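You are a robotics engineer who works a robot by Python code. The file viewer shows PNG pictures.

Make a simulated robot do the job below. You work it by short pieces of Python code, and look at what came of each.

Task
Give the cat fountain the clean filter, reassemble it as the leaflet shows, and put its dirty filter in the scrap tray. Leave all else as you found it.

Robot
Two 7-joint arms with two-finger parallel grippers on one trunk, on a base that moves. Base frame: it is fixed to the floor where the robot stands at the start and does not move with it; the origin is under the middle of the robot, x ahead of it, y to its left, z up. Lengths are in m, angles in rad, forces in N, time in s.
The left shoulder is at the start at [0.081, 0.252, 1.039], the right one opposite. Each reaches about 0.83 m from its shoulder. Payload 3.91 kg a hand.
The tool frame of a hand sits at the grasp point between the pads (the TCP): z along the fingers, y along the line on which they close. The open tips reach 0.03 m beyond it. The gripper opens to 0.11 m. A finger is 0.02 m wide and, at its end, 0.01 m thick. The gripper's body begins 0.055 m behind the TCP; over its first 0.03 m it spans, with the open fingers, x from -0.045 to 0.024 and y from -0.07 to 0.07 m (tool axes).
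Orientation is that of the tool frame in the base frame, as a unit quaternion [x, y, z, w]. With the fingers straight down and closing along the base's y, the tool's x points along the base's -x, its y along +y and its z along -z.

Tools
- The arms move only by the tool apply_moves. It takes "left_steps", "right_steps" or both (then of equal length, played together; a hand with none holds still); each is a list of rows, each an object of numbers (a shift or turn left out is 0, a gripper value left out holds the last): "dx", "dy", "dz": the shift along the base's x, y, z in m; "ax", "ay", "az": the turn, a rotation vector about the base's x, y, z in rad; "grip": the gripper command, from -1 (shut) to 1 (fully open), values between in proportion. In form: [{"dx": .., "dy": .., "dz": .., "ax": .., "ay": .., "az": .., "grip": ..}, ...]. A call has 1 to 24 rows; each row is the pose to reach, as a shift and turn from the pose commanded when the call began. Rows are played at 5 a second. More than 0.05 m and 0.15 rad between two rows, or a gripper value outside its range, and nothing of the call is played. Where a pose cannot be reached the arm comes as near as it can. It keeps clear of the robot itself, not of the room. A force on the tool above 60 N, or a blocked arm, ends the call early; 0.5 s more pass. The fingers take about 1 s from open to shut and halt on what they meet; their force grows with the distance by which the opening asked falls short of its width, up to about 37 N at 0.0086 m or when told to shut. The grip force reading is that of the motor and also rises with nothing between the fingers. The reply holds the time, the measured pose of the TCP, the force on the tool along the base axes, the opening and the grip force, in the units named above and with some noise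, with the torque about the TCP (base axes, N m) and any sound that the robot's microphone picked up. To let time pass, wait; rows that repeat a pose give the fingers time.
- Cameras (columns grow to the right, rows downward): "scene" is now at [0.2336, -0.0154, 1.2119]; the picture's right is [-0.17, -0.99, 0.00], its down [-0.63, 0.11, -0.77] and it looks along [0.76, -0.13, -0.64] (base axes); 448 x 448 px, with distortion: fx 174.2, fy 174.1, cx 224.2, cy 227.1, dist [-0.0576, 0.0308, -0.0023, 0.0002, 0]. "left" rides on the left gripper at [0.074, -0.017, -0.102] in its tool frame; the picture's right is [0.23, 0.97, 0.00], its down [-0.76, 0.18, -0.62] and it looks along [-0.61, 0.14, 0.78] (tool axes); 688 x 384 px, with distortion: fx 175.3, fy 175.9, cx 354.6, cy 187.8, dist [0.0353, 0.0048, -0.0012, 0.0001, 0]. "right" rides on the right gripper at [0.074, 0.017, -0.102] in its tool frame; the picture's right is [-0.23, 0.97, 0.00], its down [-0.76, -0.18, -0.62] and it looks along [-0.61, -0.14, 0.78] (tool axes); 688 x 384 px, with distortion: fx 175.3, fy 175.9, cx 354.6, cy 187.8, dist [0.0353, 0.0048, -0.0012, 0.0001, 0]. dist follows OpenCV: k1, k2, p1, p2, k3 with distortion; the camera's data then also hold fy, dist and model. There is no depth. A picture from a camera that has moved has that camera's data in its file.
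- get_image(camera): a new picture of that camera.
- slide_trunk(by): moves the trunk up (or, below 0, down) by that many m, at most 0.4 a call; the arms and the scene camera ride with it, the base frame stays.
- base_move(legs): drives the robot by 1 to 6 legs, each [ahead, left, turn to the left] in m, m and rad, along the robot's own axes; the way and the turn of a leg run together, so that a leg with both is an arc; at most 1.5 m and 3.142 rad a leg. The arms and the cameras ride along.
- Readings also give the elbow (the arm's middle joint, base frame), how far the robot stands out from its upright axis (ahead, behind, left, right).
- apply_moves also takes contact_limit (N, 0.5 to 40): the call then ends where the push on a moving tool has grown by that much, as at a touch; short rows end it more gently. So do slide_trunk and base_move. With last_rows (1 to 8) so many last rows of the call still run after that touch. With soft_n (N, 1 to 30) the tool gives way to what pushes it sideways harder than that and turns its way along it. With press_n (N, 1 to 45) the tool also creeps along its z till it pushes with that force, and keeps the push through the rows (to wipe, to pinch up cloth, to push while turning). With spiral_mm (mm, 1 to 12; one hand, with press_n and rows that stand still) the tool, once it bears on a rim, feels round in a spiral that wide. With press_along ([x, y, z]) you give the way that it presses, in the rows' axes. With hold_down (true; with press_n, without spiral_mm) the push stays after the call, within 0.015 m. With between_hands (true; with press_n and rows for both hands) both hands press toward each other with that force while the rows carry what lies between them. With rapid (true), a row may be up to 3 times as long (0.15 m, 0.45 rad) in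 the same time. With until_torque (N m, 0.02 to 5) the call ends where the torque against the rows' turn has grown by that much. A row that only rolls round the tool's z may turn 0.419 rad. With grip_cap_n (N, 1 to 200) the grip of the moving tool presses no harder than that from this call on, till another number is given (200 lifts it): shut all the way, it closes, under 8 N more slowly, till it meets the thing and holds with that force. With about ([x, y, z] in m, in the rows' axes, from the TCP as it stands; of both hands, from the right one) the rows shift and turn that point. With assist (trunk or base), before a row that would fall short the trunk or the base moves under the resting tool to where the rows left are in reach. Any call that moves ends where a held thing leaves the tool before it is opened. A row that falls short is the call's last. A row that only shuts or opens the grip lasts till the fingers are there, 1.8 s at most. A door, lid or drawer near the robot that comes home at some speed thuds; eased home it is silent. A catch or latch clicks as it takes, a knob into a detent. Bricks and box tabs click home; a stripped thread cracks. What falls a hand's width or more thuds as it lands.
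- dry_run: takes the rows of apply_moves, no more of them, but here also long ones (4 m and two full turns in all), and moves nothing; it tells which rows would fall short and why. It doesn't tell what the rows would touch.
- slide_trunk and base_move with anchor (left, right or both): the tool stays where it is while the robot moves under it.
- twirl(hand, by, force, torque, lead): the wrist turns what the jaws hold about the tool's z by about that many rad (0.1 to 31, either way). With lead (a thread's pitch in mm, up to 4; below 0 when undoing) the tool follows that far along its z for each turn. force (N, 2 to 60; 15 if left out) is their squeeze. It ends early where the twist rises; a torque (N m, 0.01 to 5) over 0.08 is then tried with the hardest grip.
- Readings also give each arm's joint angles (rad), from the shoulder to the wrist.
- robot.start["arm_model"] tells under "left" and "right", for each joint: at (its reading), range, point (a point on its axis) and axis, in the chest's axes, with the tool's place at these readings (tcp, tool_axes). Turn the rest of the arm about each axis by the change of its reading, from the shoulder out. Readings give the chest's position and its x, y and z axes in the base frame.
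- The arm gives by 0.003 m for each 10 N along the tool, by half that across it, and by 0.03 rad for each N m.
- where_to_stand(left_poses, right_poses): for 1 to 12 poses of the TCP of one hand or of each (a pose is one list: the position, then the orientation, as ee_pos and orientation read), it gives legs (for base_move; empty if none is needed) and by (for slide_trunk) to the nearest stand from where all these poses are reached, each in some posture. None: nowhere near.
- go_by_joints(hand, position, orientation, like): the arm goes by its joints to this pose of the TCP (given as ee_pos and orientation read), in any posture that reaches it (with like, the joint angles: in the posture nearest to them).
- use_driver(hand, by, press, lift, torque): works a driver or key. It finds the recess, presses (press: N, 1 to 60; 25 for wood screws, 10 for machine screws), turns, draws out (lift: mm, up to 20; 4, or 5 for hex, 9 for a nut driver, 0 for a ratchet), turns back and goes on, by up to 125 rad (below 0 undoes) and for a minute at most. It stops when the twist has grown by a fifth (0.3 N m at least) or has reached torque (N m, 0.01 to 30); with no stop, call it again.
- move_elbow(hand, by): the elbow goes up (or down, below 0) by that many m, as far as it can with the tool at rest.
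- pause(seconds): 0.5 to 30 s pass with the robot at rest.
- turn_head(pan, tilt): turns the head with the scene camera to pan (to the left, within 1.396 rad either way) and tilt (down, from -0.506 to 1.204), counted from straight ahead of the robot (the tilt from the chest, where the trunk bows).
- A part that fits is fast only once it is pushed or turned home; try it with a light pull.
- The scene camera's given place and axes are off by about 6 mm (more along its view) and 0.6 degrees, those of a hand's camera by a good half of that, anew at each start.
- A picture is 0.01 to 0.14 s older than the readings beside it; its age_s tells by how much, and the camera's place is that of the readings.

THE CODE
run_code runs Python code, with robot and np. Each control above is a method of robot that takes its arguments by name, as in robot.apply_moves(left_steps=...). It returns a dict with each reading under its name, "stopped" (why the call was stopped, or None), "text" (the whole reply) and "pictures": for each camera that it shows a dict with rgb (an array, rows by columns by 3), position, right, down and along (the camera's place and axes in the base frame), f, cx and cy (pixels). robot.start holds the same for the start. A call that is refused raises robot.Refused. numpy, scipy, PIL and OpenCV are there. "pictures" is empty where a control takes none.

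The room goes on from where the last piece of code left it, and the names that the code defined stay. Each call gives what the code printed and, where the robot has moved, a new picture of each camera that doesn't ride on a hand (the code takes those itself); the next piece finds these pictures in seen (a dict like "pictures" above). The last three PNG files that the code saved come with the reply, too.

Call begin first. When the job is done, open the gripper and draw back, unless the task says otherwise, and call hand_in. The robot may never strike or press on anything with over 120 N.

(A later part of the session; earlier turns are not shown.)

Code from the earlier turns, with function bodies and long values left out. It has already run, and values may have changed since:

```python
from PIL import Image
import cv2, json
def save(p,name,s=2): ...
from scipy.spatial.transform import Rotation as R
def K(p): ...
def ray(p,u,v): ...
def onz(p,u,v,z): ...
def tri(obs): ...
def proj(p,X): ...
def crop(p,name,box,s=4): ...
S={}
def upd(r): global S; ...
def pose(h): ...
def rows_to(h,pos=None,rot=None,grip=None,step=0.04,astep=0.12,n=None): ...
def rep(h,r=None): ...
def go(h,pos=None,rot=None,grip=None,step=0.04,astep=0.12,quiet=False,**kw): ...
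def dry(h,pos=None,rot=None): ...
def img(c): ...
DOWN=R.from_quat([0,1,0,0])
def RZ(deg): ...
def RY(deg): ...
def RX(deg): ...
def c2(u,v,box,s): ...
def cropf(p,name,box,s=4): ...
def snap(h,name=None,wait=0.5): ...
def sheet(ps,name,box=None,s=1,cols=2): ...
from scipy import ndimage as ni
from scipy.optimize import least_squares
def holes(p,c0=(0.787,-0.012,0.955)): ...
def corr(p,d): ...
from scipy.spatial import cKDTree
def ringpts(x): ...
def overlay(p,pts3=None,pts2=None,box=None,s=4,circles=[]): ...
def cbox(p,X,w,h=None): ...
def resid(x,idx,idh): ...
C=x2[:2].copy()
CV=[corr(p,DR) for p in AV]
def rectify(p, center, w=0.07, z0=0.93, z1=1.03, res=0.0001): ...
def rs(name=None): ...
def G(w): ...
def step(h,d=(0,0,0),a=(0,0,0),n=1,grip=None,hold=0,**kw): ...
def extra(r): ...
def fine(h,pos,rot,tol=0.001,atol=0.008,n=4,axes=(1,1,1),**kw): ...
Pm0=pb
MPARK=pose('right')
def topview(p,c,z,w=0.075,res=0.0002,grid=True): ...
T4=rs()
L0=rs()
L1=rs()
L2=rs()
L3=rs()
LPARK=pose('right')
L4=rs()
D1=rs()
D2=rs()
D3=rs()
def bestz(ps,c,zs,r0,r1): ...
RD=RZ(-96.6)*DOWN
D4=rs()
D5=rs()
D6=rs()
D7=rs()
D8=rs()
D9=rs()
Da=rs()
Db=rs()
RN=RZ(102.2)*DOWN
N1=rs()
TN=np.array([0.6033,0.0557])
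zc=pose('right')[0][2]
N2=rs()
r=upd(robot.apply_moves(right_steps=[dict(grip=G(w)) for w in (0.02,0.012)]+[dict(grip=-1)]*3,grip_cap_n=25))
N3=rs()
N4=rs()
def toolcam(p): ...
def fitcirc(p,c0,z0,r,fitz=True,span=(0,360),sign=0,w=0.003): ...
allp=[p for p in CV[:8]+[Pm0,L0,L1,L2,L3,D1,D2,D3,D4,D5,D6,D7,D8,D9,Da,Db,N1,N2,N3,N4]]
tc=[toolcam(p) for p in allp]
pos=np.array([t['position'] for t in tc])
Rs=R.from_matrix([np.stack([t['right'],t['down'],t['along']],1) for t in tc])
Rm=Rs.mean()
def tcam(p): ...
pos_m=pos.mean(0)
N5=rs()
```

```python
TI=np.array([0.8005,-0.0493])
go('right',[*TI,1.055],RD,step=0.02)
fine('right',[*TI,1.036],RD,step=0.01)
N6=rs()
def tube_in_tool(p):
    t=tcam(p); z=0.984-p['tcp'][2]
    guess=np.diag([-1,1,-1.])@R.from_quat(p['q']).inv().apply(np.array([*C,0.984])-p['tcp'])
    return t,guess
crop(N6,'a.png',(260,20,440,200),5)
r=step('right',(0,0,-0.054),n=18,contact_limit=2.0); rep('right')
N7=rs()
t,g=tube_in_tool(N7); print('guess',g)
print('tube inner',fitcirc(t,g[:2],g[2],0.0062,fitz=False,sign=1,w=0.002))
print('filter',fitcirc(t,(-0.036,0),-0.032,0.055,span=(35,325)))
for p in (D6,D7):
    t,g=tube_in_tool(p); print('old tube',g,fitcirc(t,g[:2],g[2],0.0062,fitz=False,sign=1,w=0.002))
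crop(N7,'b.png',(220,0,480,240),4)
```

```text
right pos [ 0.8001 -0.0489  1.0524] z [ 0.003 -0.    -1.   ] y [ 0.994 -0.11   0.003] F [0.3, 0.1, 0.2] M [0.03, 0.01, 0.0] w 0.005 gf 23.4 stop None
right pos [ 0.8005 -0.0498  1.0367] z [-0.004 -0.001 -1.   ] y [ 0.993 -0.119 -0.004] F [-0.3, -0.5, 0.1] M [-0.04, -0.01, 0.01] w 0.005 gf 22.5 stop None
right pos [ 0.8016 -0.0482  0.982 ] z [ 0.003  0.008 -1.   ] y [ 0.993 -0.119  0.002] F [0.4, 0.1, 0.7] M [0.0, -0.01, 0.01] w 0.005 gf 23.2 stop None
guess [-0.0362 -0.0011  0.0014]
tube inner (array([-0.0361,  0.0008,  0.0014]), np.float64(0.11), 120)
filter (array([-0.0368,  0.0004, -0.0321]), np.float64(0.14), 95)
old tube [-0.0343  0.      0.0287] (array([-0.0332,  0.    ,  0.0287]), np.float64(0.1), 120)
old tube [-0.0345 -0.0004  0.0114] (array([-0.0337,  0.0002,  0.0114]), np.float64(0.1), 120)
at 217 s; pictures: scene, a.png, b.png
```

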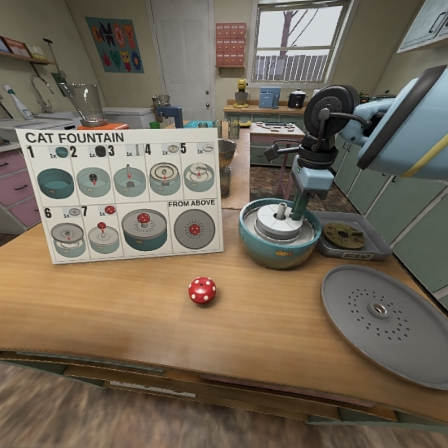

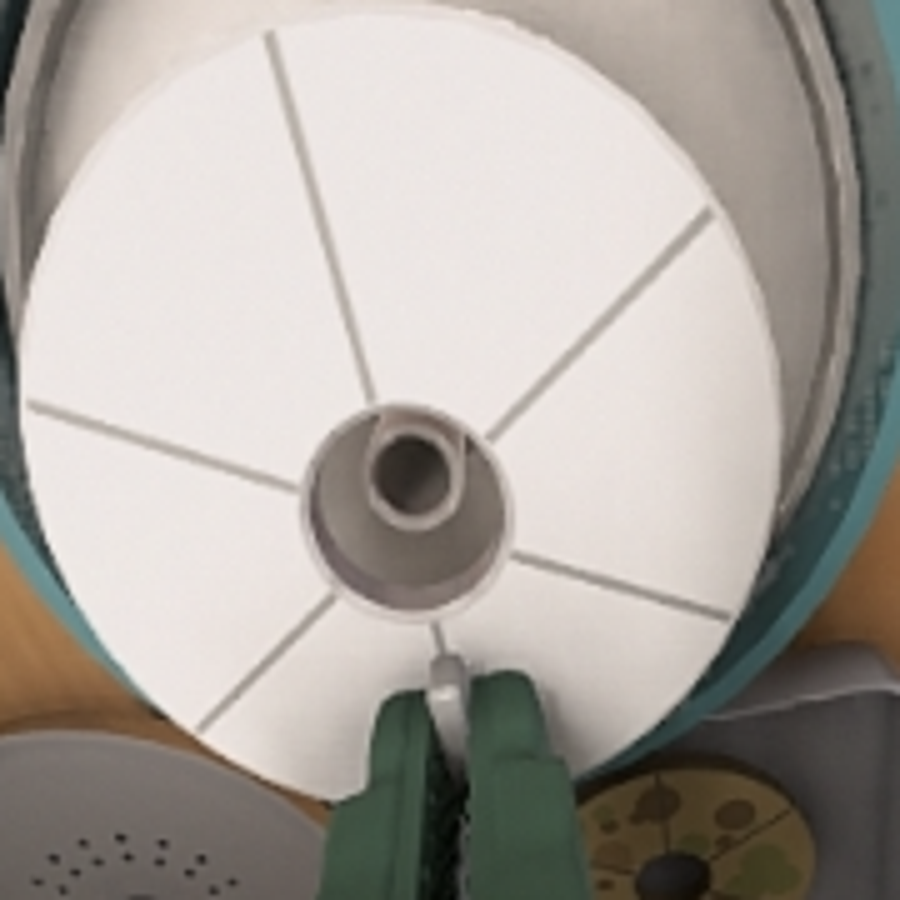

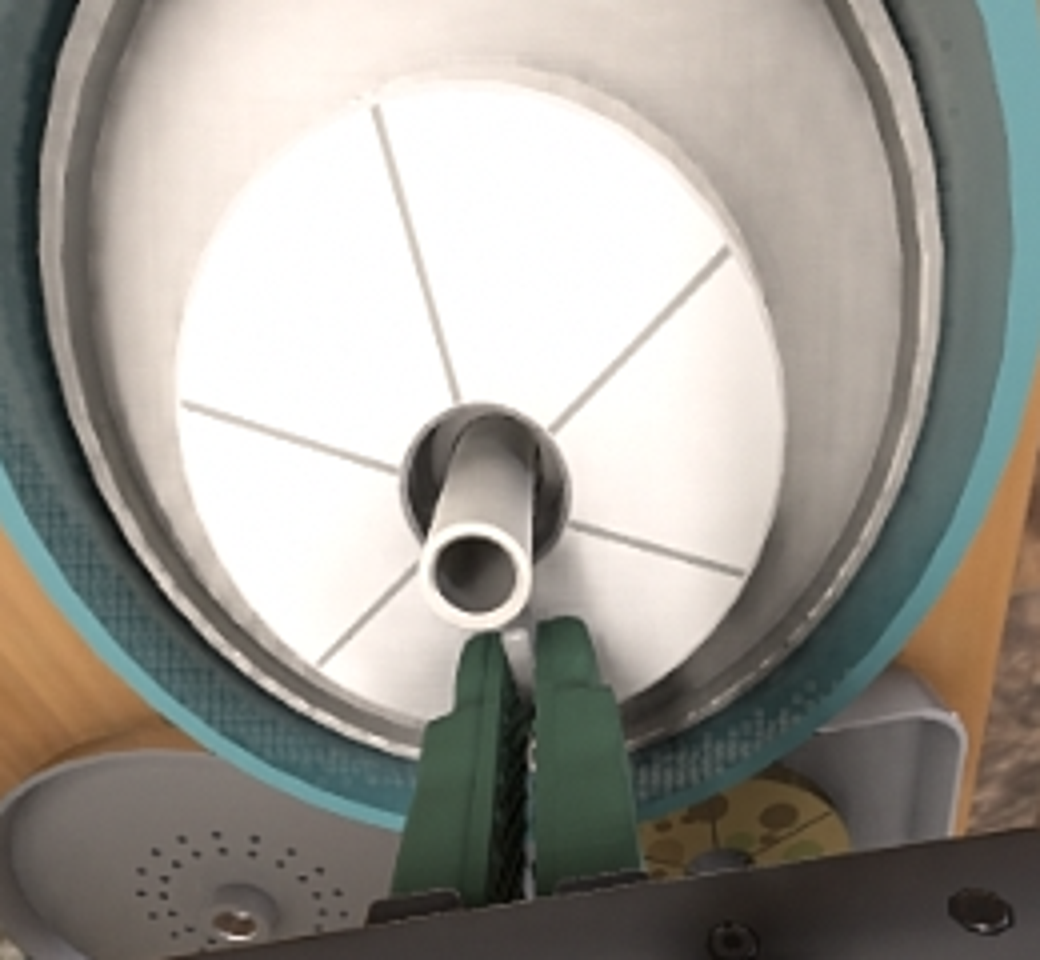

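```python
step('right',(0,-0.0005,0),hold=1)
r=step('right',(0,0,-0.032),n=22,contact_limit=2.0); rep('right')
N8=rs(); print(S['right_mean force'])
t,g=tube_in_tool(N8)
print('tube inner',fitcirc(t,g[:2],g[2],0.0062,fitz=False,sign=1,w=0.002))
ps=snap('scene',wait=0)
sheet([N8,D6],'a.png',(220,0,480,240),3,2)
crop(ps,'b.png',(220,160,350,280),7)
```

```text
>> stopped in row 21 (right hand): the force on the tool changed by as much as was asked; the commanded pose now lies on the row's line, as far along as the tool got
right pos [ 0.7993 -0.0503  0.9557] z [ 0.003  0.008 -1.   ] y [ 0.993 -0.119  0.002] F [-0.3, -0.1, 0.0] M [-0.03, 0.01, 0.0] w 0.005 gf 22.6 stop stopped in row 21 (right hand): the force on the tool changed by as much as was asked; the commanded pose now lies on the row's line, as far along as the tool got
[0.09, -0.06, -0.16]
tube inner (array([-0.0372,  0.    ,  0.029 ]), np.float64(0.1), 120)
at 223 s; pictures: scene, a.png, b.png
```

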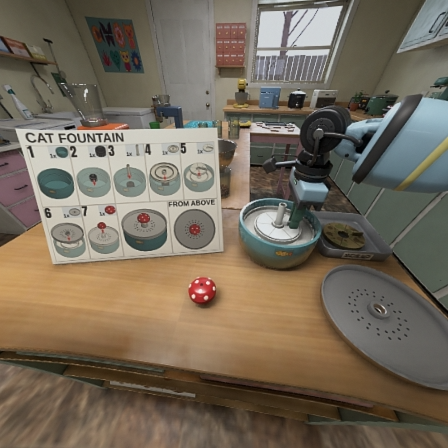

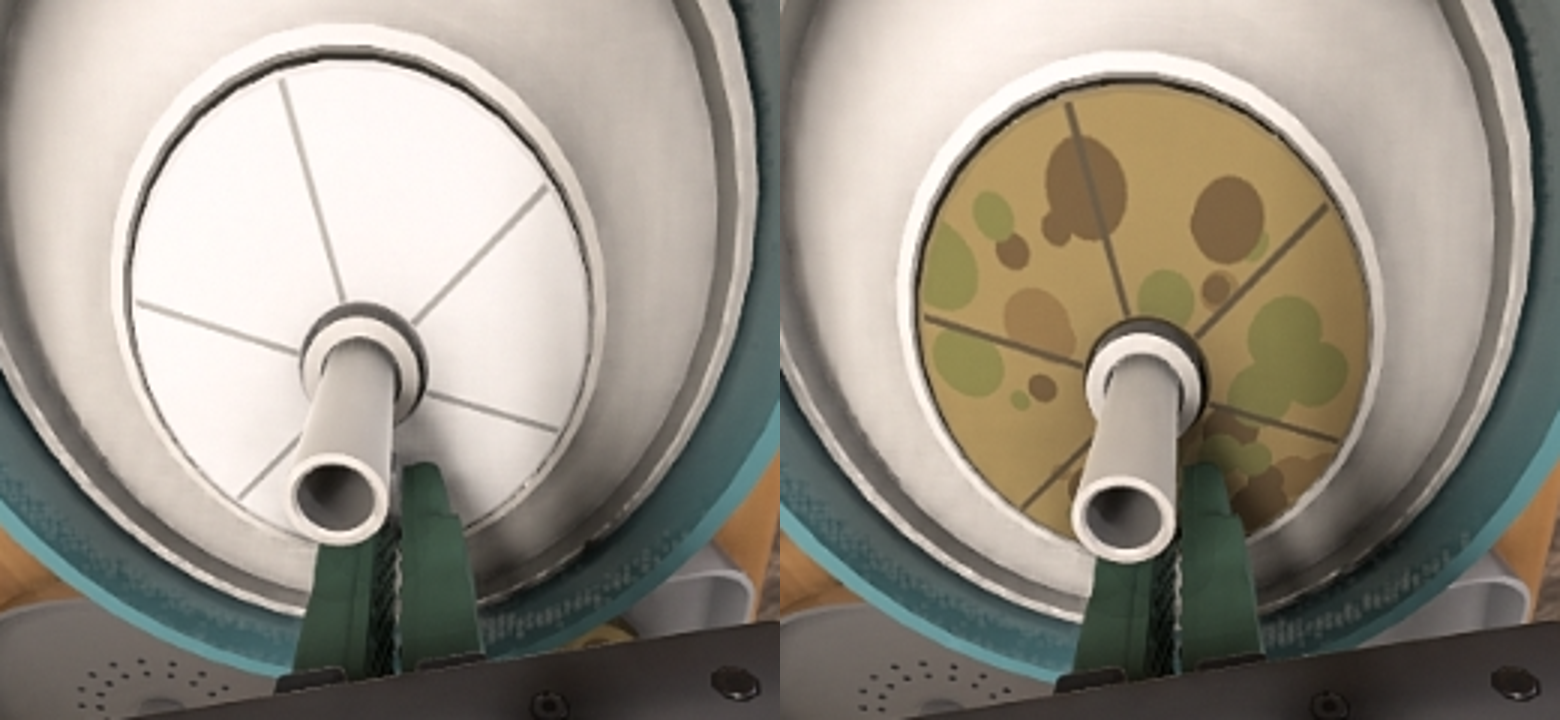

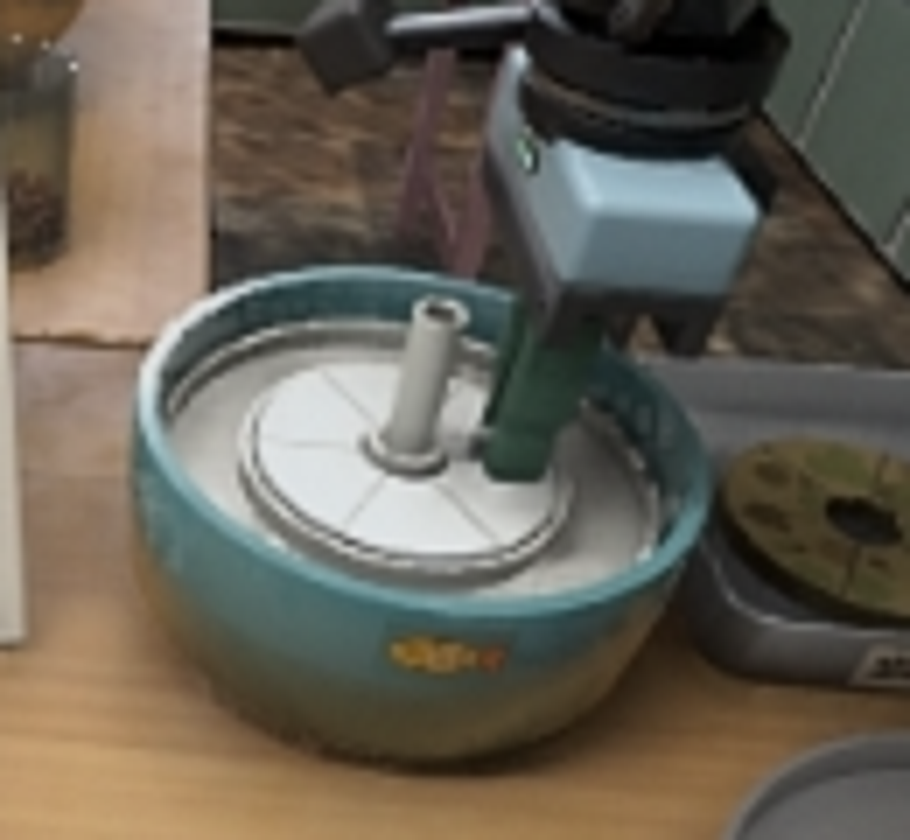

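```python
for i in range(3):
    step('right',(0,0,-0.0008),hold=2); print(S['right_ee_pos'],S['right_force'])
    if S['right_force'][2]>2.5: break
step('right',(0,0,0.0008),hold=1)
r=upd(robot.apply_moves(right_steps=[dict(grip=G(w)) for w in (0.012,0.02,0.03,0.03)])); extra(r); rep('right')
step('right',(0,0,0.085),n=6)
N9=rs()
go('right',[0.78,-0.03,1.05],RZ(0)*RY(-25)*DOWN,grip=G(0.05)); Na=rs()
sheet([N9,Na,D2,D3],'a.png',(200,0,520,220),2.4,2)
```

```text
[0.8004, -0.0502, 0.9547] [0.9, -0.5, 1.6]
[0.8004, -0.0502, 0.9547] [0.6, 0.4, 1.6]
[0.8004, -0.0501, 0.9547] [0.2, -0.2, 4.5]
right pos [ 0.7986 -0.0488  0.9544] z [ 0.004  0.004 -1.   ] y [ 0.993 -0.119  0.004] F [-0.3, 0.6, 0.7] M [-0.01, 0.0, 0.0] w 0.0299 gf 0.3 stop None
right pos [ 0.7815 -0.0299  1.0506] z [ 0.422 -0.003 -0.907] y [-0.005  1.    -0.005] F [-0.6, 0.2, 0.3] M [-0.03, 0.0, 0.01] w 0.0503 gf 0.0 stop None
at 233 s; pictures: scene, a.png
```

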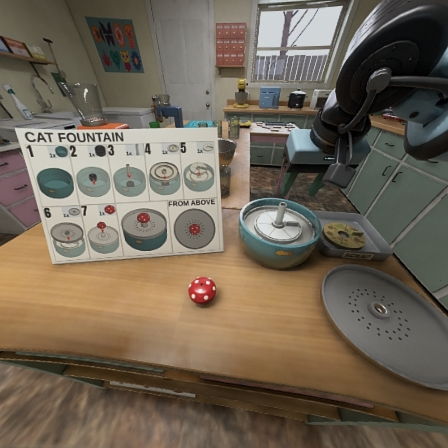

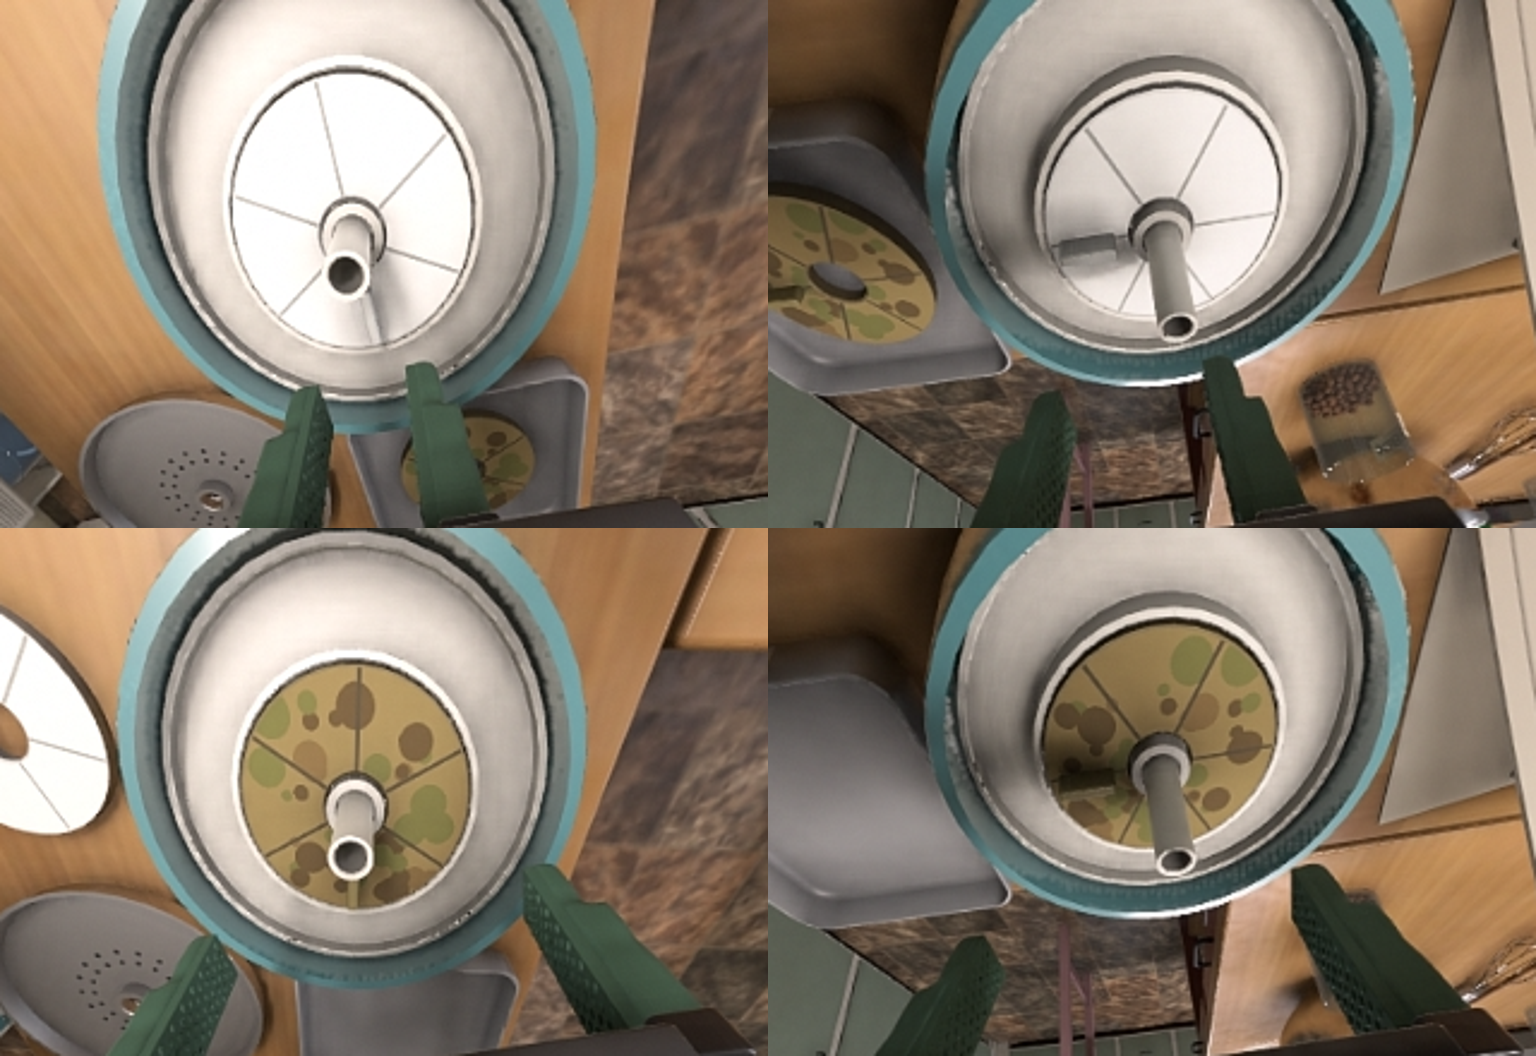

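```python
go('right',[0.66,-0.15,1.04],DOWN)
go('right',[*LPARK[0][:2],0.95],DOWN,step=0.025)
fine('right',[*LPARK[0][:2],0.908],DOWN,step=0.015)
La=rs()
def lidfit(p,c0,z0,cam=None):
    q=cam or p
    h=holes(q,(*c0,z0)); best=None
    for ph in np.radians([0,7,14]):
        def res(x):
            M=ringpts([x[0],x[1],x[2],0.0359,0.046,x[3],0]); uv=proj(q,M); d,j=cKDTree(uv).query(h); return (uv[j]-h).ravel()
        s=least_squares(res,[*c0,z0,ph],loss='cauchy',x_scale=0.01)
        if best is None or s.cost<best.cost: best=s
    return best.x,len(h),np.median(np.abs(best.fun)).round(2)
for nm,p in dict(L0=L0,L2=L2,L3=L3,L4=L4).items(): print(nm,lidfit(p,(0,0),-0.031,tcam(p)))
print('now',lidfit(La,(0,0),-0.041,tcam(La)))
crop(La,'a.png',(200,0,520,240),3.5)
```

```text
right pos [ 0.6594 -0.1507  1.0421] z [ 0.002  0.006 -1.   ] y [-0.002  1.     0.006] F [-0.1, 0.3, 0.5] M [-0.02, -0.02, 0.0] w 0.0503 gf 0.0 stop None
right pos [ 0.6049 -0.1718  0.9506] z [-0.002 -0.008 -1.   ] y [ 0.002  1.    -0.008] F [0.3, 0.7, -0.1] M [0.0, 0.01, -0.01] w 0.0503 gf 0.0 stop None
right pos [ 0.6068 -0.1715  0.909 ] z [-0.004  0.004 -1.   ] y [0.    1.    0.004] F [-0.1, 0.5, -0.4] M [0.0, 0.02, 0.0] w 0.0503 gf 0.1 stop None
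L0 (array([-0.0002,  0.0001, -0.0321,  0.4052]), 42, np.float64(0.24))
L2 (array([-0.0003,  0.0002, -0.0319,  0.0597]), 36, np.float64(0.13))
L3 (array([-0.0001,  0.0002, -0.0325,  0.1634]), 38, np.float64(0.13))
L4 (array([-0.0002,  0.0002, -0.0324,  0.1672]), 40, np.float64(0.14))
now (array([ 0.0003, -0.0001, -0.0429,  0.1676]), 45, np.float64(0.21))
at 240 s; pictures: scene, a.png
```

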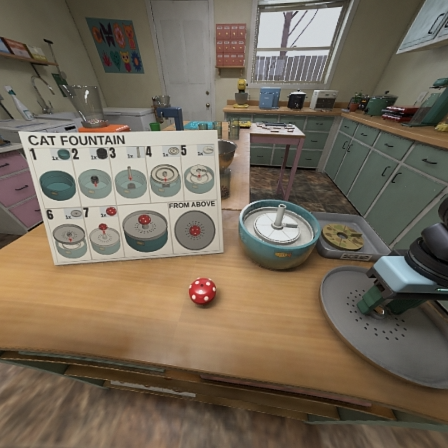

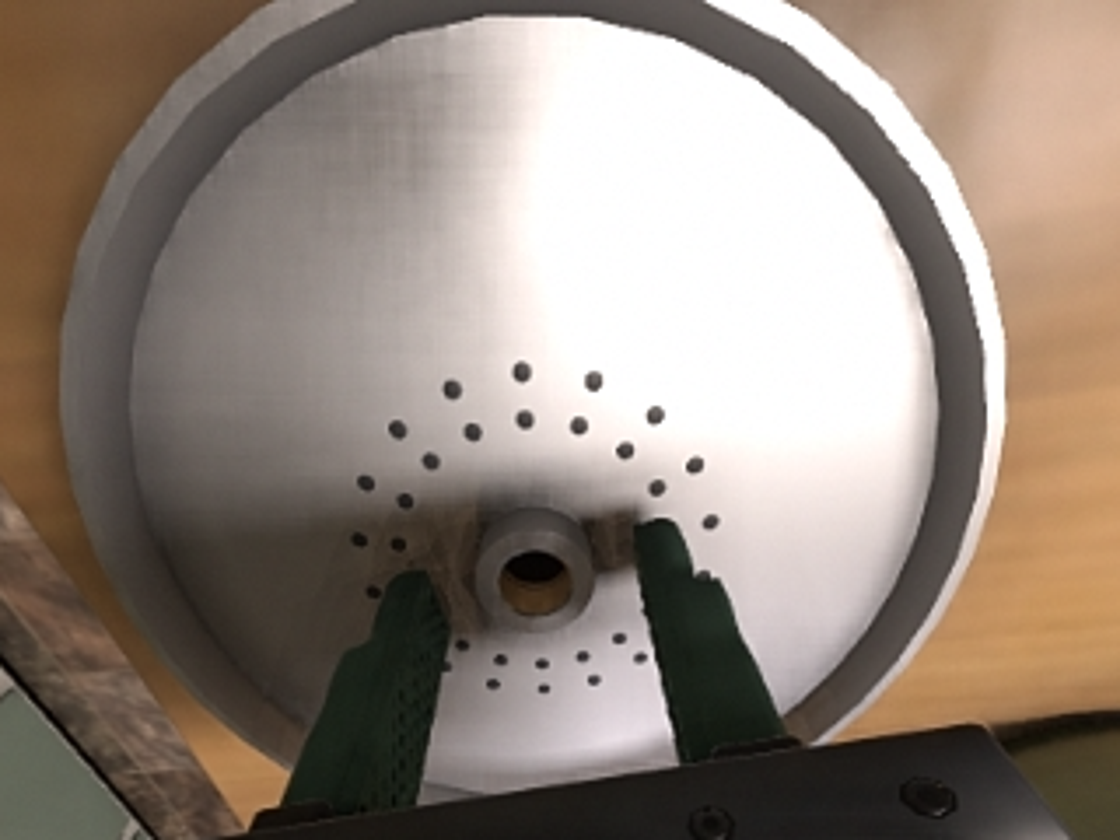

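```python
r=step('right',(0.0003,0,-0.0105),n=7,contact_limit=2.0); rep('right')
r=step('right',grip=-1,hold=2,grip_cap_n=30); rep('right')
Lb=rs(); print(lidfit(Lb,(0,0),-0.031,tcam(Lb)))
step('right',(0,0,0.02),n=4); rep('right')
go('right',[*LPARK[0][:2],1.055],DOWN,step=0.025)
RL=RZ(-6)*DOWN
go('right',[*C,1.055],RL,step=0.025)
fine('right',[*C,1.035],RL,step=0.01)
Lc=rs(); print(lidfit(Lc,(0,0),-0.031,tcam(Lc)))
ps=snap('scene',wait=0)
crop(Lc,'a.png',(280,100,420,220),7)
crop(ps,'b.png',(220,140,350,280),7)
```

```text
right pos [ 0.6081 -0.173   0.8989] z [-0.004  0.004 -1.   ] y [0.    1.    0.004] F [-0.4, 0.8, 0.0] M [0.02, 0.0, -0.01] w 0.0503 gf 0.0 stop None
right pos [ 0.6081 -0.173   0.8988] z [-0.004  0.004 -1.   ] y [0.    1.    0.004] F [0.3, 0.1, -0.6] M [0.01, -0.01, -0.01] w 0.0273 gf 29.2 stop None
(array([-0.0008,  0.0002, -0.0321,  0.1662]), 39, np.float64(0.12))
right pos [ 0.6088 -0.1724  0.9182] z [-0.004  0.004 -1.   ] y [0.    1.    0.004] F [-0.3, -0.1, -1.8] M [0.0, 0.04, -0.01] w 0.0273 gf 28.7 stop None
right pos [ 0.6079 -0.1719  1.0557] z [ 0.    -0.008 -1.   ] y [ 0.     1.    -0.008] F [0.1, -0.6, -1.3] M [0.0, 0.0, -0.03] w 0.0273 gf 29.3 stop None
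right pos [ 0.8047 -0.0117  1.054 ] z [ 0.002 -0.002 -1.   ] y [ 0.104  0.995 -0.002] F [0.3, -0.5, -2.1] M [-0.04, -0.07, 0.0] w 0.0273 gf 29.3 stop None
right pos [ 0.8052 -0.0128  1.0346] z [-0.002 -0.002 -1.   ] y [ 0.106  0.994 -0.002] F [-0.4, 0.0, -1.7] M [0.0, 0.0, 0.01] w 0.0273 gf 29.0 stop None
(array([-0.0008,  0.0003, -0.032 ,  0.1669]), 35, np.float64(0.1))
at 252 s; pictures: scene, a.png, b.png
```

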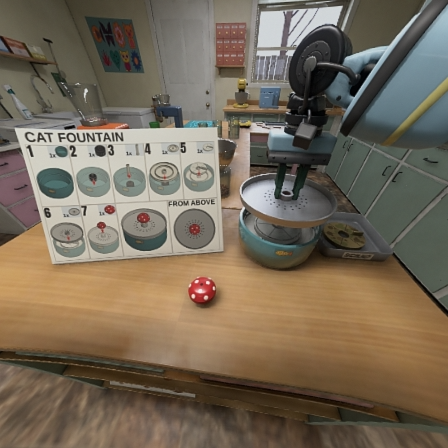

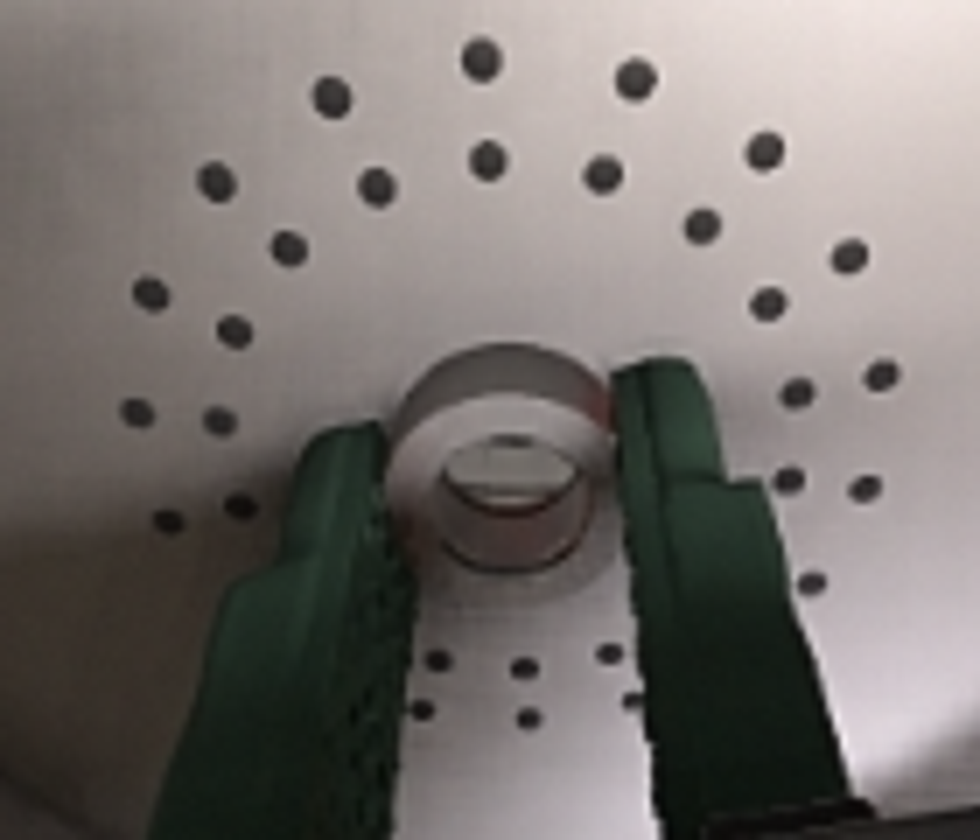

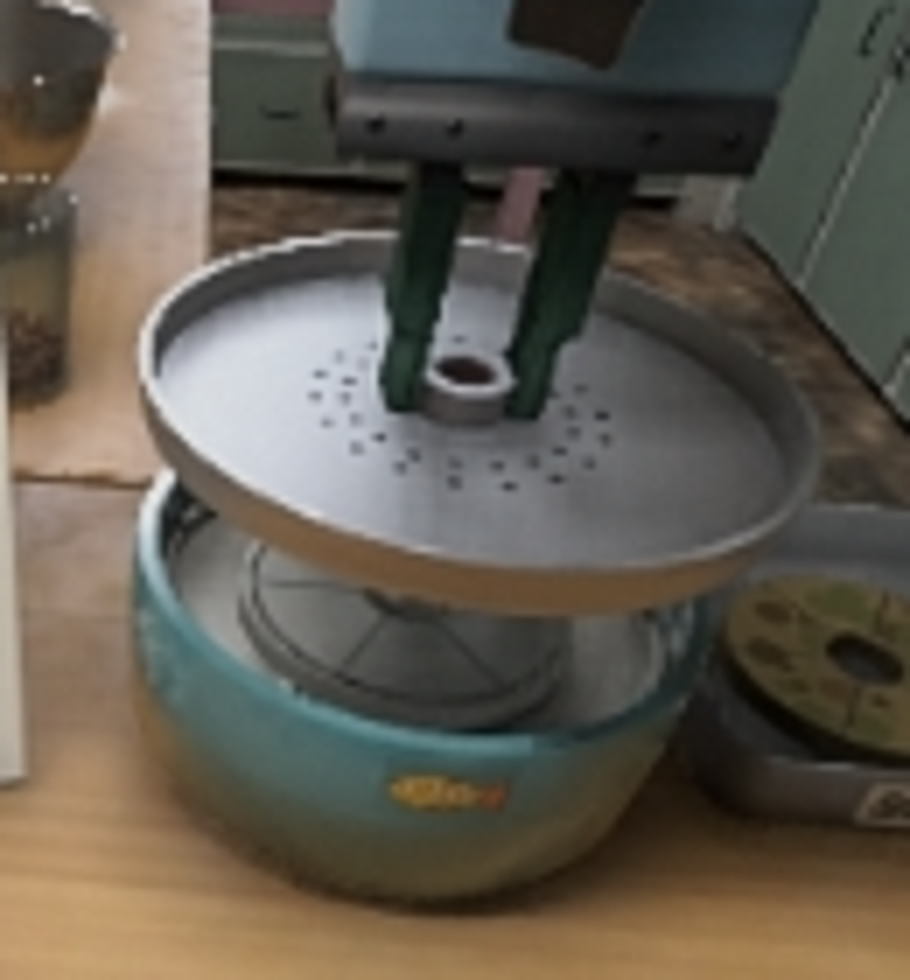

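```python
TL=C+np.array([0.0005,0.0])
fine('right',[*TL,1.026],RL,step=0.005,tol=0.0009)
r=step('right',(0,0,-0.022),n=16,contact_limit=2.0); rep('right')
Ld=rs()
t,g=tube_in_tool(Ld); print(g)
print(lidfit(Ld,(0,0),-0.031,tcam(Ld)))
crop(Ld,'a.png',(280,100,420,220),7)
```

```text
right pos [ 0.8047 -0.0124  1.0259] z [-0.004  0.    -1.   ] y [ 0.102  0.995 -0.   ] F [0.6, 0.2, -2.0] M [0.01, 0.04, 0.01] w 0.0273 gf 29.6 stop None
right pos [ 0.8036 -0.0127  1.0051] z [-0.004  0.    -1.   ] y [ 0.104  0.995 -0.   ] F [-0.1, 1.5, -1.4] M [-0.04, 0.0, -0.04] w 0.0273 gf 29.7 stop None
[ 0.0012  0.0009 -0.0212]
(array([-0.0008,  0.0002, -0.0319,  0.1666]), 40, np.float64(0.11))
at 257 s; pictures: scene, a.png
```

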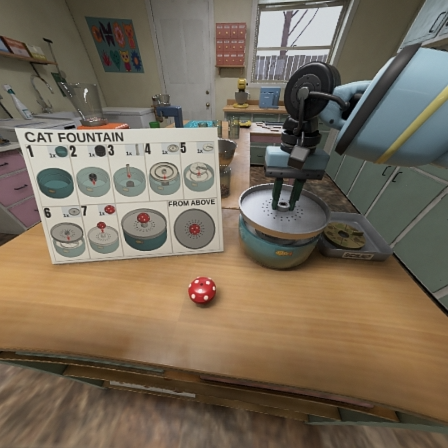

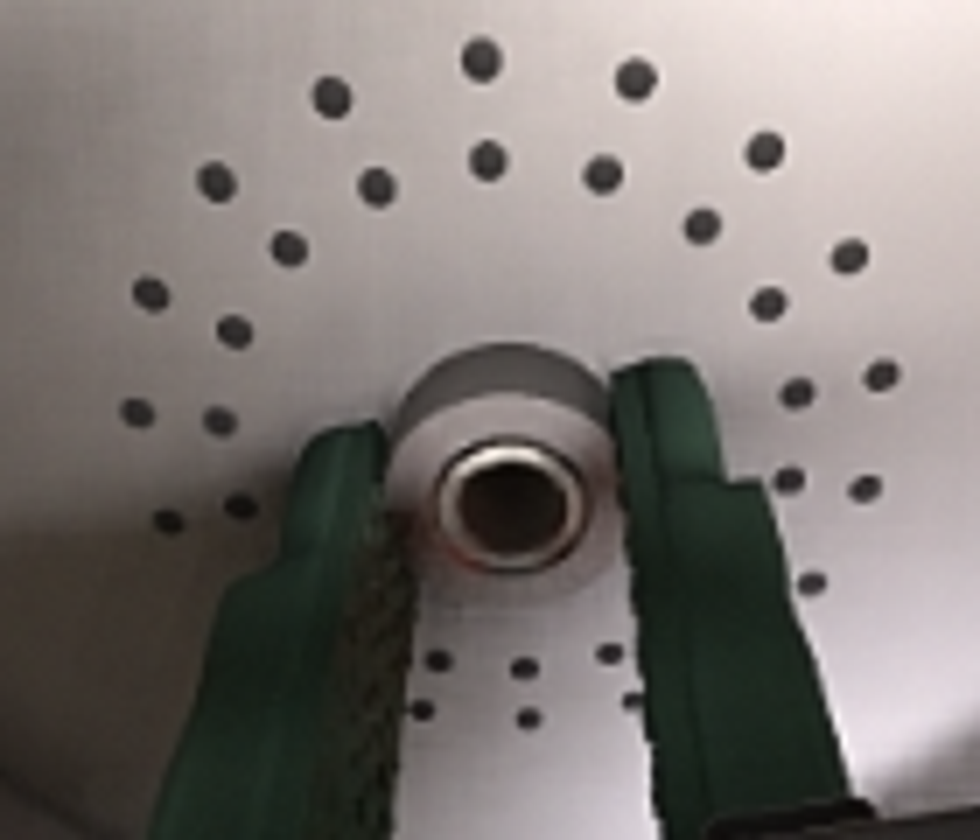

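```python
r=step('right',(0.0007,0.0003,-0.031),n=22,contact_limit=3.0); rep('right')
Le=rs(); print(S['right_mean force'])
print(lidfit(Le,(0,0),-0.031,tcam(Le)))
ps=snap('scene',wait=0)
sheet([L0,Le],'a.png',(200,0,520,240),2.4,2)
crop(ps,'b.png',(230,160,340,280),8)
```

```text
>> stopped in row 21 (right hand): the force on the tool changed by as much as was asked; the commanded pose now lies on the row's line, as far along as the tool got
right pos [ 0.8054 -0.0121  0.9775] z [-0.004  0.002 -1.   ] y [0.104 0.995 0.002] F [0.1, -0.8, 0.1] M [0.08, 0.01, 0.02] w 0.0273 gf 29.6 stop stopped in row 21 (right hand): the force on the tool changed by as much as was asked; the commanded pose now lies on the row's line, as far along as the tool got
[-0.26, -0.24, 0.0]
(array([-0.0007,  0.0003, -0.032 ,  0.1674]), 37, np.float64(0.11))
at 263 s; pictures: scene, a.png, b.png
```

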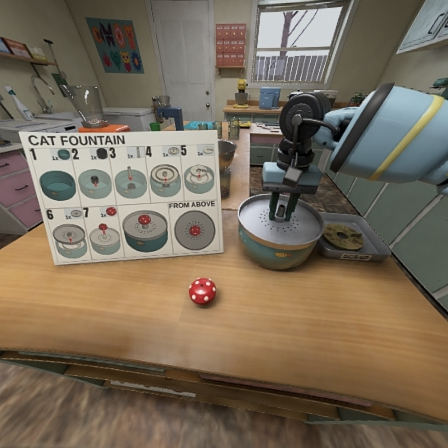

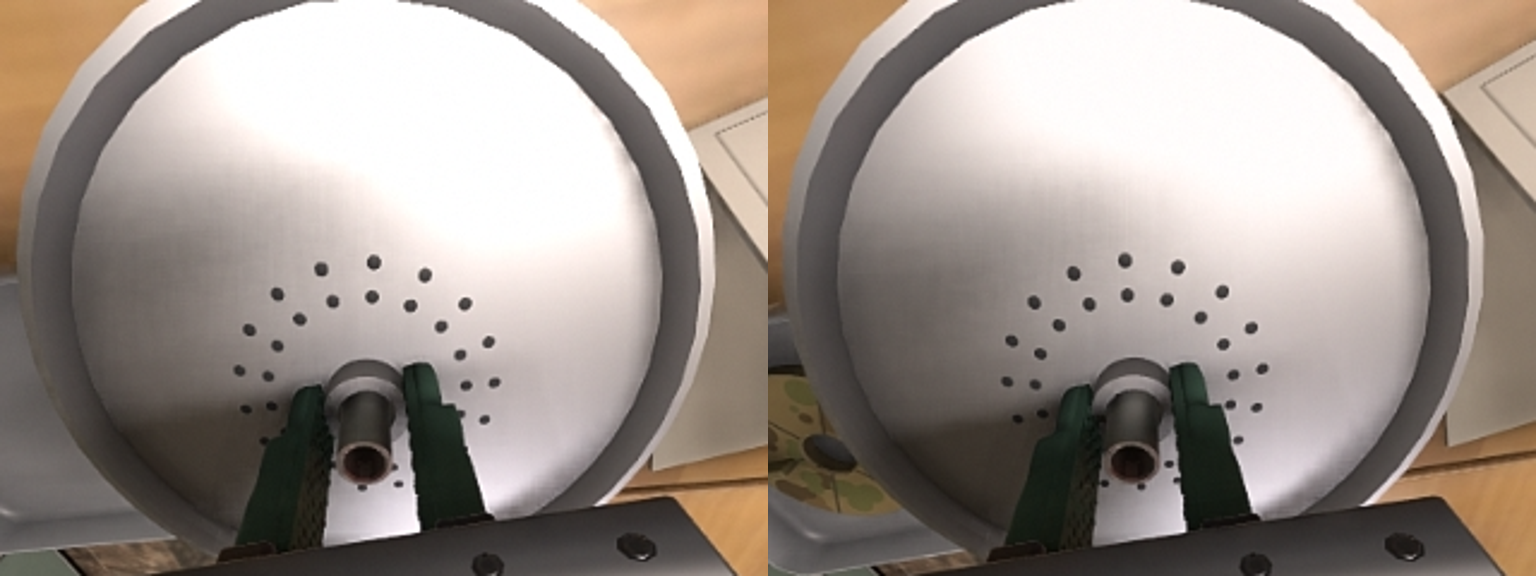

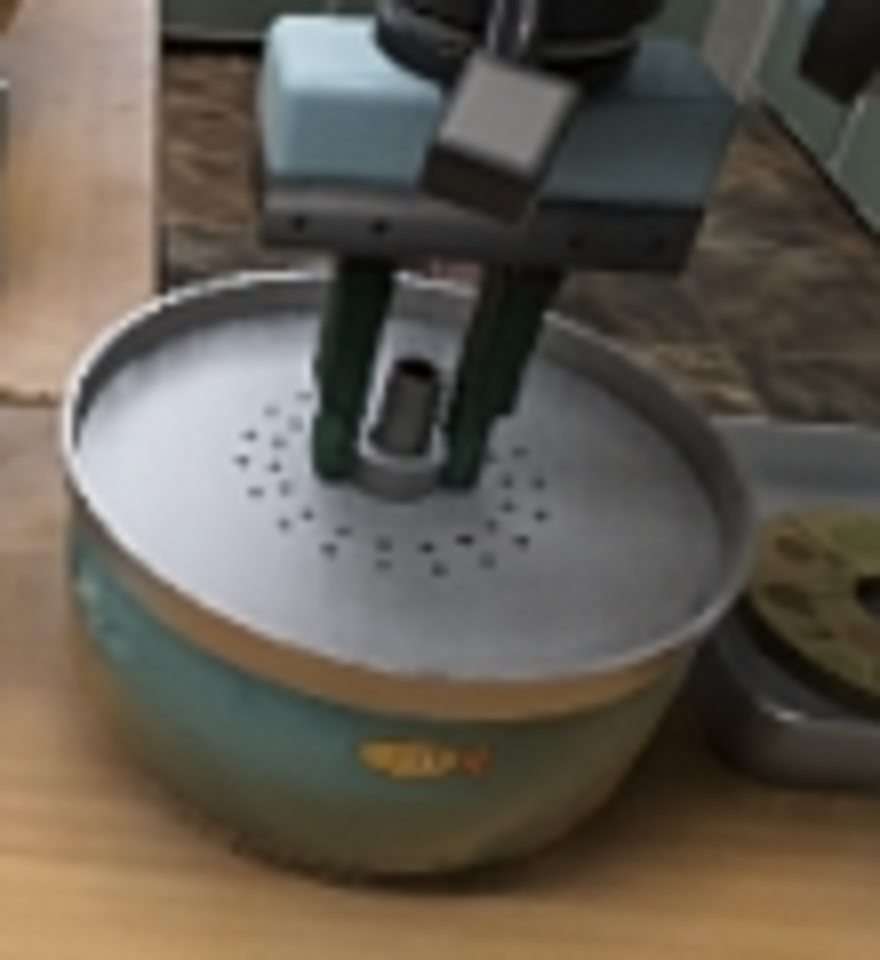

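```python
for i in range(3):
    step('right',(0,0,-0.0008),hold=2); print(S['right_ee_pos'],S['right_force'],S['right_moment'])
    if S['right_force'][2]>2.5: break
step('right',(0,0,0.0008),hold=1)
r=upd(robot.apply_moves(right_steps=[dict(grip=G(w)) for w in (0.033,0.04,0.05,0.05)])); extra(r); rep('right')
Lf=rs(); print('lid world',lidfit(Lf,C,0.946), lidfit(T4,C,0.946))
step('right',(0,0,0.075),n=5)
Lg=rs(); print('lid world',lidfit(Lg,C,0.946))
go('right',[0.70,0.04,1.05],DOWN,grip=G(0.08))
go('right',[*MPARK[0][:2],0.99],DOWN)
fine('right',[*MPARK[0][:2],0.8945],DOWN,step=0.015)
M1=rs()
sheet([Pm0,M1],'a.png',(200,20,520,260),2.4,2)
```

```text
[0.8049, -0.0128, 0.9787] [1.6, -1.1, -0.2] [0.07, 0.15, -0.02]
[0.8048, -0.0129, 0.9787] [0.4, -0.5, 1.9] [0.06, -0.04, 0.0]
[0.8048, -0.0129, 0.9787] [1.1, -1.4, 4.6] [0.06, 0.04, 0.02]
right pos [ 0.8048 -0.0129  0.9787] z [-0.002  0.002 -1.   ] y [0.104 0.995 0.002] F [0.0, -1.1, -0.2] M [0.01, -0.01, -0.01] w 0.0505 gf 0.2 stop None
lid world (array([ 0.8037, -0.0123,  0.9455,  0.0624]), 38, np.float64(0.18)) (array([ 0.8054, -0.0114,  0.946 ,  0.0561]), 38, np.float64(0.2))
lid world (array([ 0.8029, -0.0112,  0.9453,  0.4093]), 41, np.float64(0.09))
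right pos [0.6979 0.0402 1.0499] z [ 0.004 -0.002 -1.   ] y [ 0.002  1.    -0.002] F [-0.4, -0.2, -0.6] M [0.01, 0.01, 0.0] w 0.0803 gf 0.1 stop None
right pos [0.6464 0.1688 0.9921] z [-0.     0.002 -1.   ] y [-0.008  1.     0.002] F [0.3, -0.2, 0.1] M [0.0, 0.01, 0.03] w 0.0803 gf 0.0 stop None
right pos [0.6455 0.1683 0.8945] z [-0.     0.002 -1.   ] y [-0.002  1.     0.002] F [-0.3, -0.4, -1.4] M [-0.01, 0.01, 0.03] w 0.0803 gf 0.0 stop None
at 275 s; pictures: scene, a.png
```

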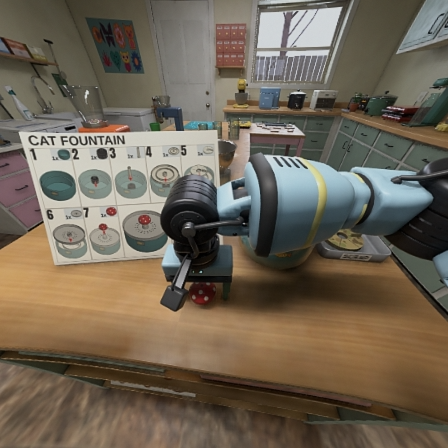

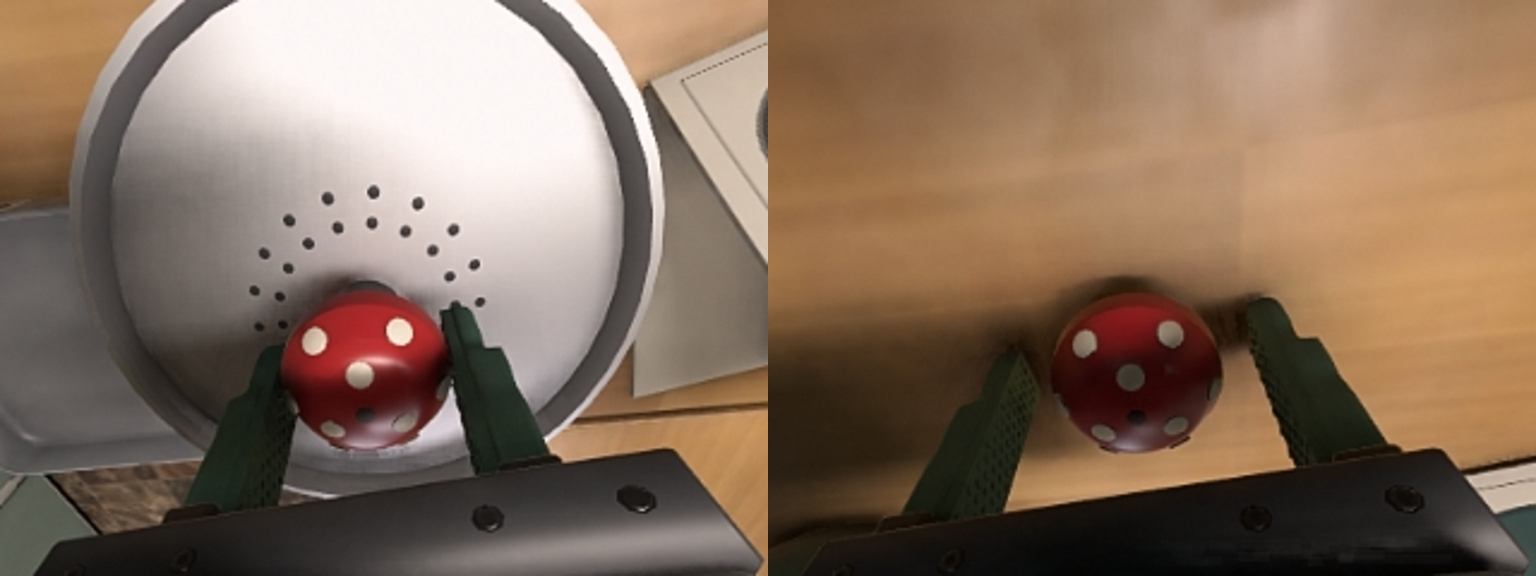

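```python
step('right',(0.0003,0.0006,0),hold=1)
r=step('right',grip=-1,hold=2,grip_cap_n=30); rep('right')
M2=rs()
step('right',(0,0,0.03),n=5); rep('right')
go('right',[0.645,0.16,1.055],DOWN,step=0.03)
go('right',[0.72,0.03,1.055],DOWN,step=0.03)
go('right',[*C,1.055],DOWN,step=0.03)
fine('right',[*C,1.03],DOWN,step=0.01,tol=0.0009)
M3=rs()
def spots(p):
    out=[]
    g=p['rgb'].astype(float)
    for (u,v) in [(315,341),(399,332),(360,375)]:
        u,v=c2(u,v,(200,20),2.4)
        sl=(slice(int(v)-9,int(v)+10),slice(int(u)-9,int(u)+10))
        a=g[sl][...,1]; w=np.clip((a-np.median(a))/(a.max()-np.median(a))-0.35,0,0.3)
        lab,n=ni.label(w>0); w=w*(lab==lab[9,9])
        yy,xx=np.mgrid[sl]; out.append(((w*xx).sum()/w.sum(),(w*yy).sum()/w.sum()))
    return np.array(out)
print(spots(Pm0),'\n',spots(M2)-spots(Pm0),'\n',spots(M3)-spots(Pm0))
print('lid in tool now',lidfit(M3,(0,0),0.946-M3['tcp'][2],tcam(M3)),'\n at removal',lidfit(Pm0,(0,0),0.946-Pm0['tcp'][2],tcam(Pm0)))
ps=snap('scene',wait=0)
sheet([Pm0,M3],'a.png',(200,20,520,260),2.4,2)
crop(ps,'b.png',(230,160,340,280),8)
```

```text
right pos [0.6468 0.168  0.8938] z [ 0.     0.004 -1.   ] y [0.008 1.    0.004] F [0.1, -0.3, -0.2] M [0.02, 0.01, -0.01] w 0.0543 gf 29.1 stop None
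right pos [0.6463 0.1687 0.9252] z [ 0.     0.004 -1.   ] y [0.006 1.    0.004] F [-0.2, -0.8, 0.2] M [0.0, -0.02, 0.03] w 0.0543 gf 28.6 stop None
right pos [0.6453 0.1583 1.057 ] z [-0.002 -0.002 -1.   ] y [-0.002  1.    -0.002] F [0.2, -0.8, -0.7] M [-0.02, 0.01, -0.01] w 0.0543 gf 28.5 stop None
right pos [0.7198 0.0305 1.0529] z [-0.002 -0.002 -1.   ] y [-0.002  1.    -0.002] F [-0.2, -0.1, -0.4] M [0.0, -0.03, 0.0] w 0.0543 gf 29.0 stop None
right pos [ 0.8043 -0.0122  1.0535] z [ 0.004 -0.004 -1.   ] y [ 0.008  1.    -0.004] F [-0.5, -0.8, -0.7] M [-0.02, 0.02, 0.0] w 0.0543 gf 28.8 stop None
right pos [ 0.8064 -0.0108  1.0322] z [ 0.002 -0.    -1.   ] y [0.006 1.    0.   ] F [0.0, 0.2, 0.5] M [-0.03, -0.01, -0.02] w 0.0543 gf 28.7 stop None
[[330.7085 161.7877]
 [365.9858 157.863 ]
 [350.6961 173.024 ]] 
 [[-0.4985  0.4667]
 [-0.198  -0.1488]
 [-1.4102  3.2695]] 
 [[-0.3537  0.6747]
 [-0.0189  0.3063]
 [-0.104   0.7842]]
lid in tool now (array([-0.0019, -0.0007, -0.0837,  0.0668]), 23, np.float64(0.07)) 
 at removal (array([-0.0008,  0.0002, -0.0571,  0.0585]), 21, np.float64(0.08))
at 287 s; pictures: scene, a.png, b.png
```

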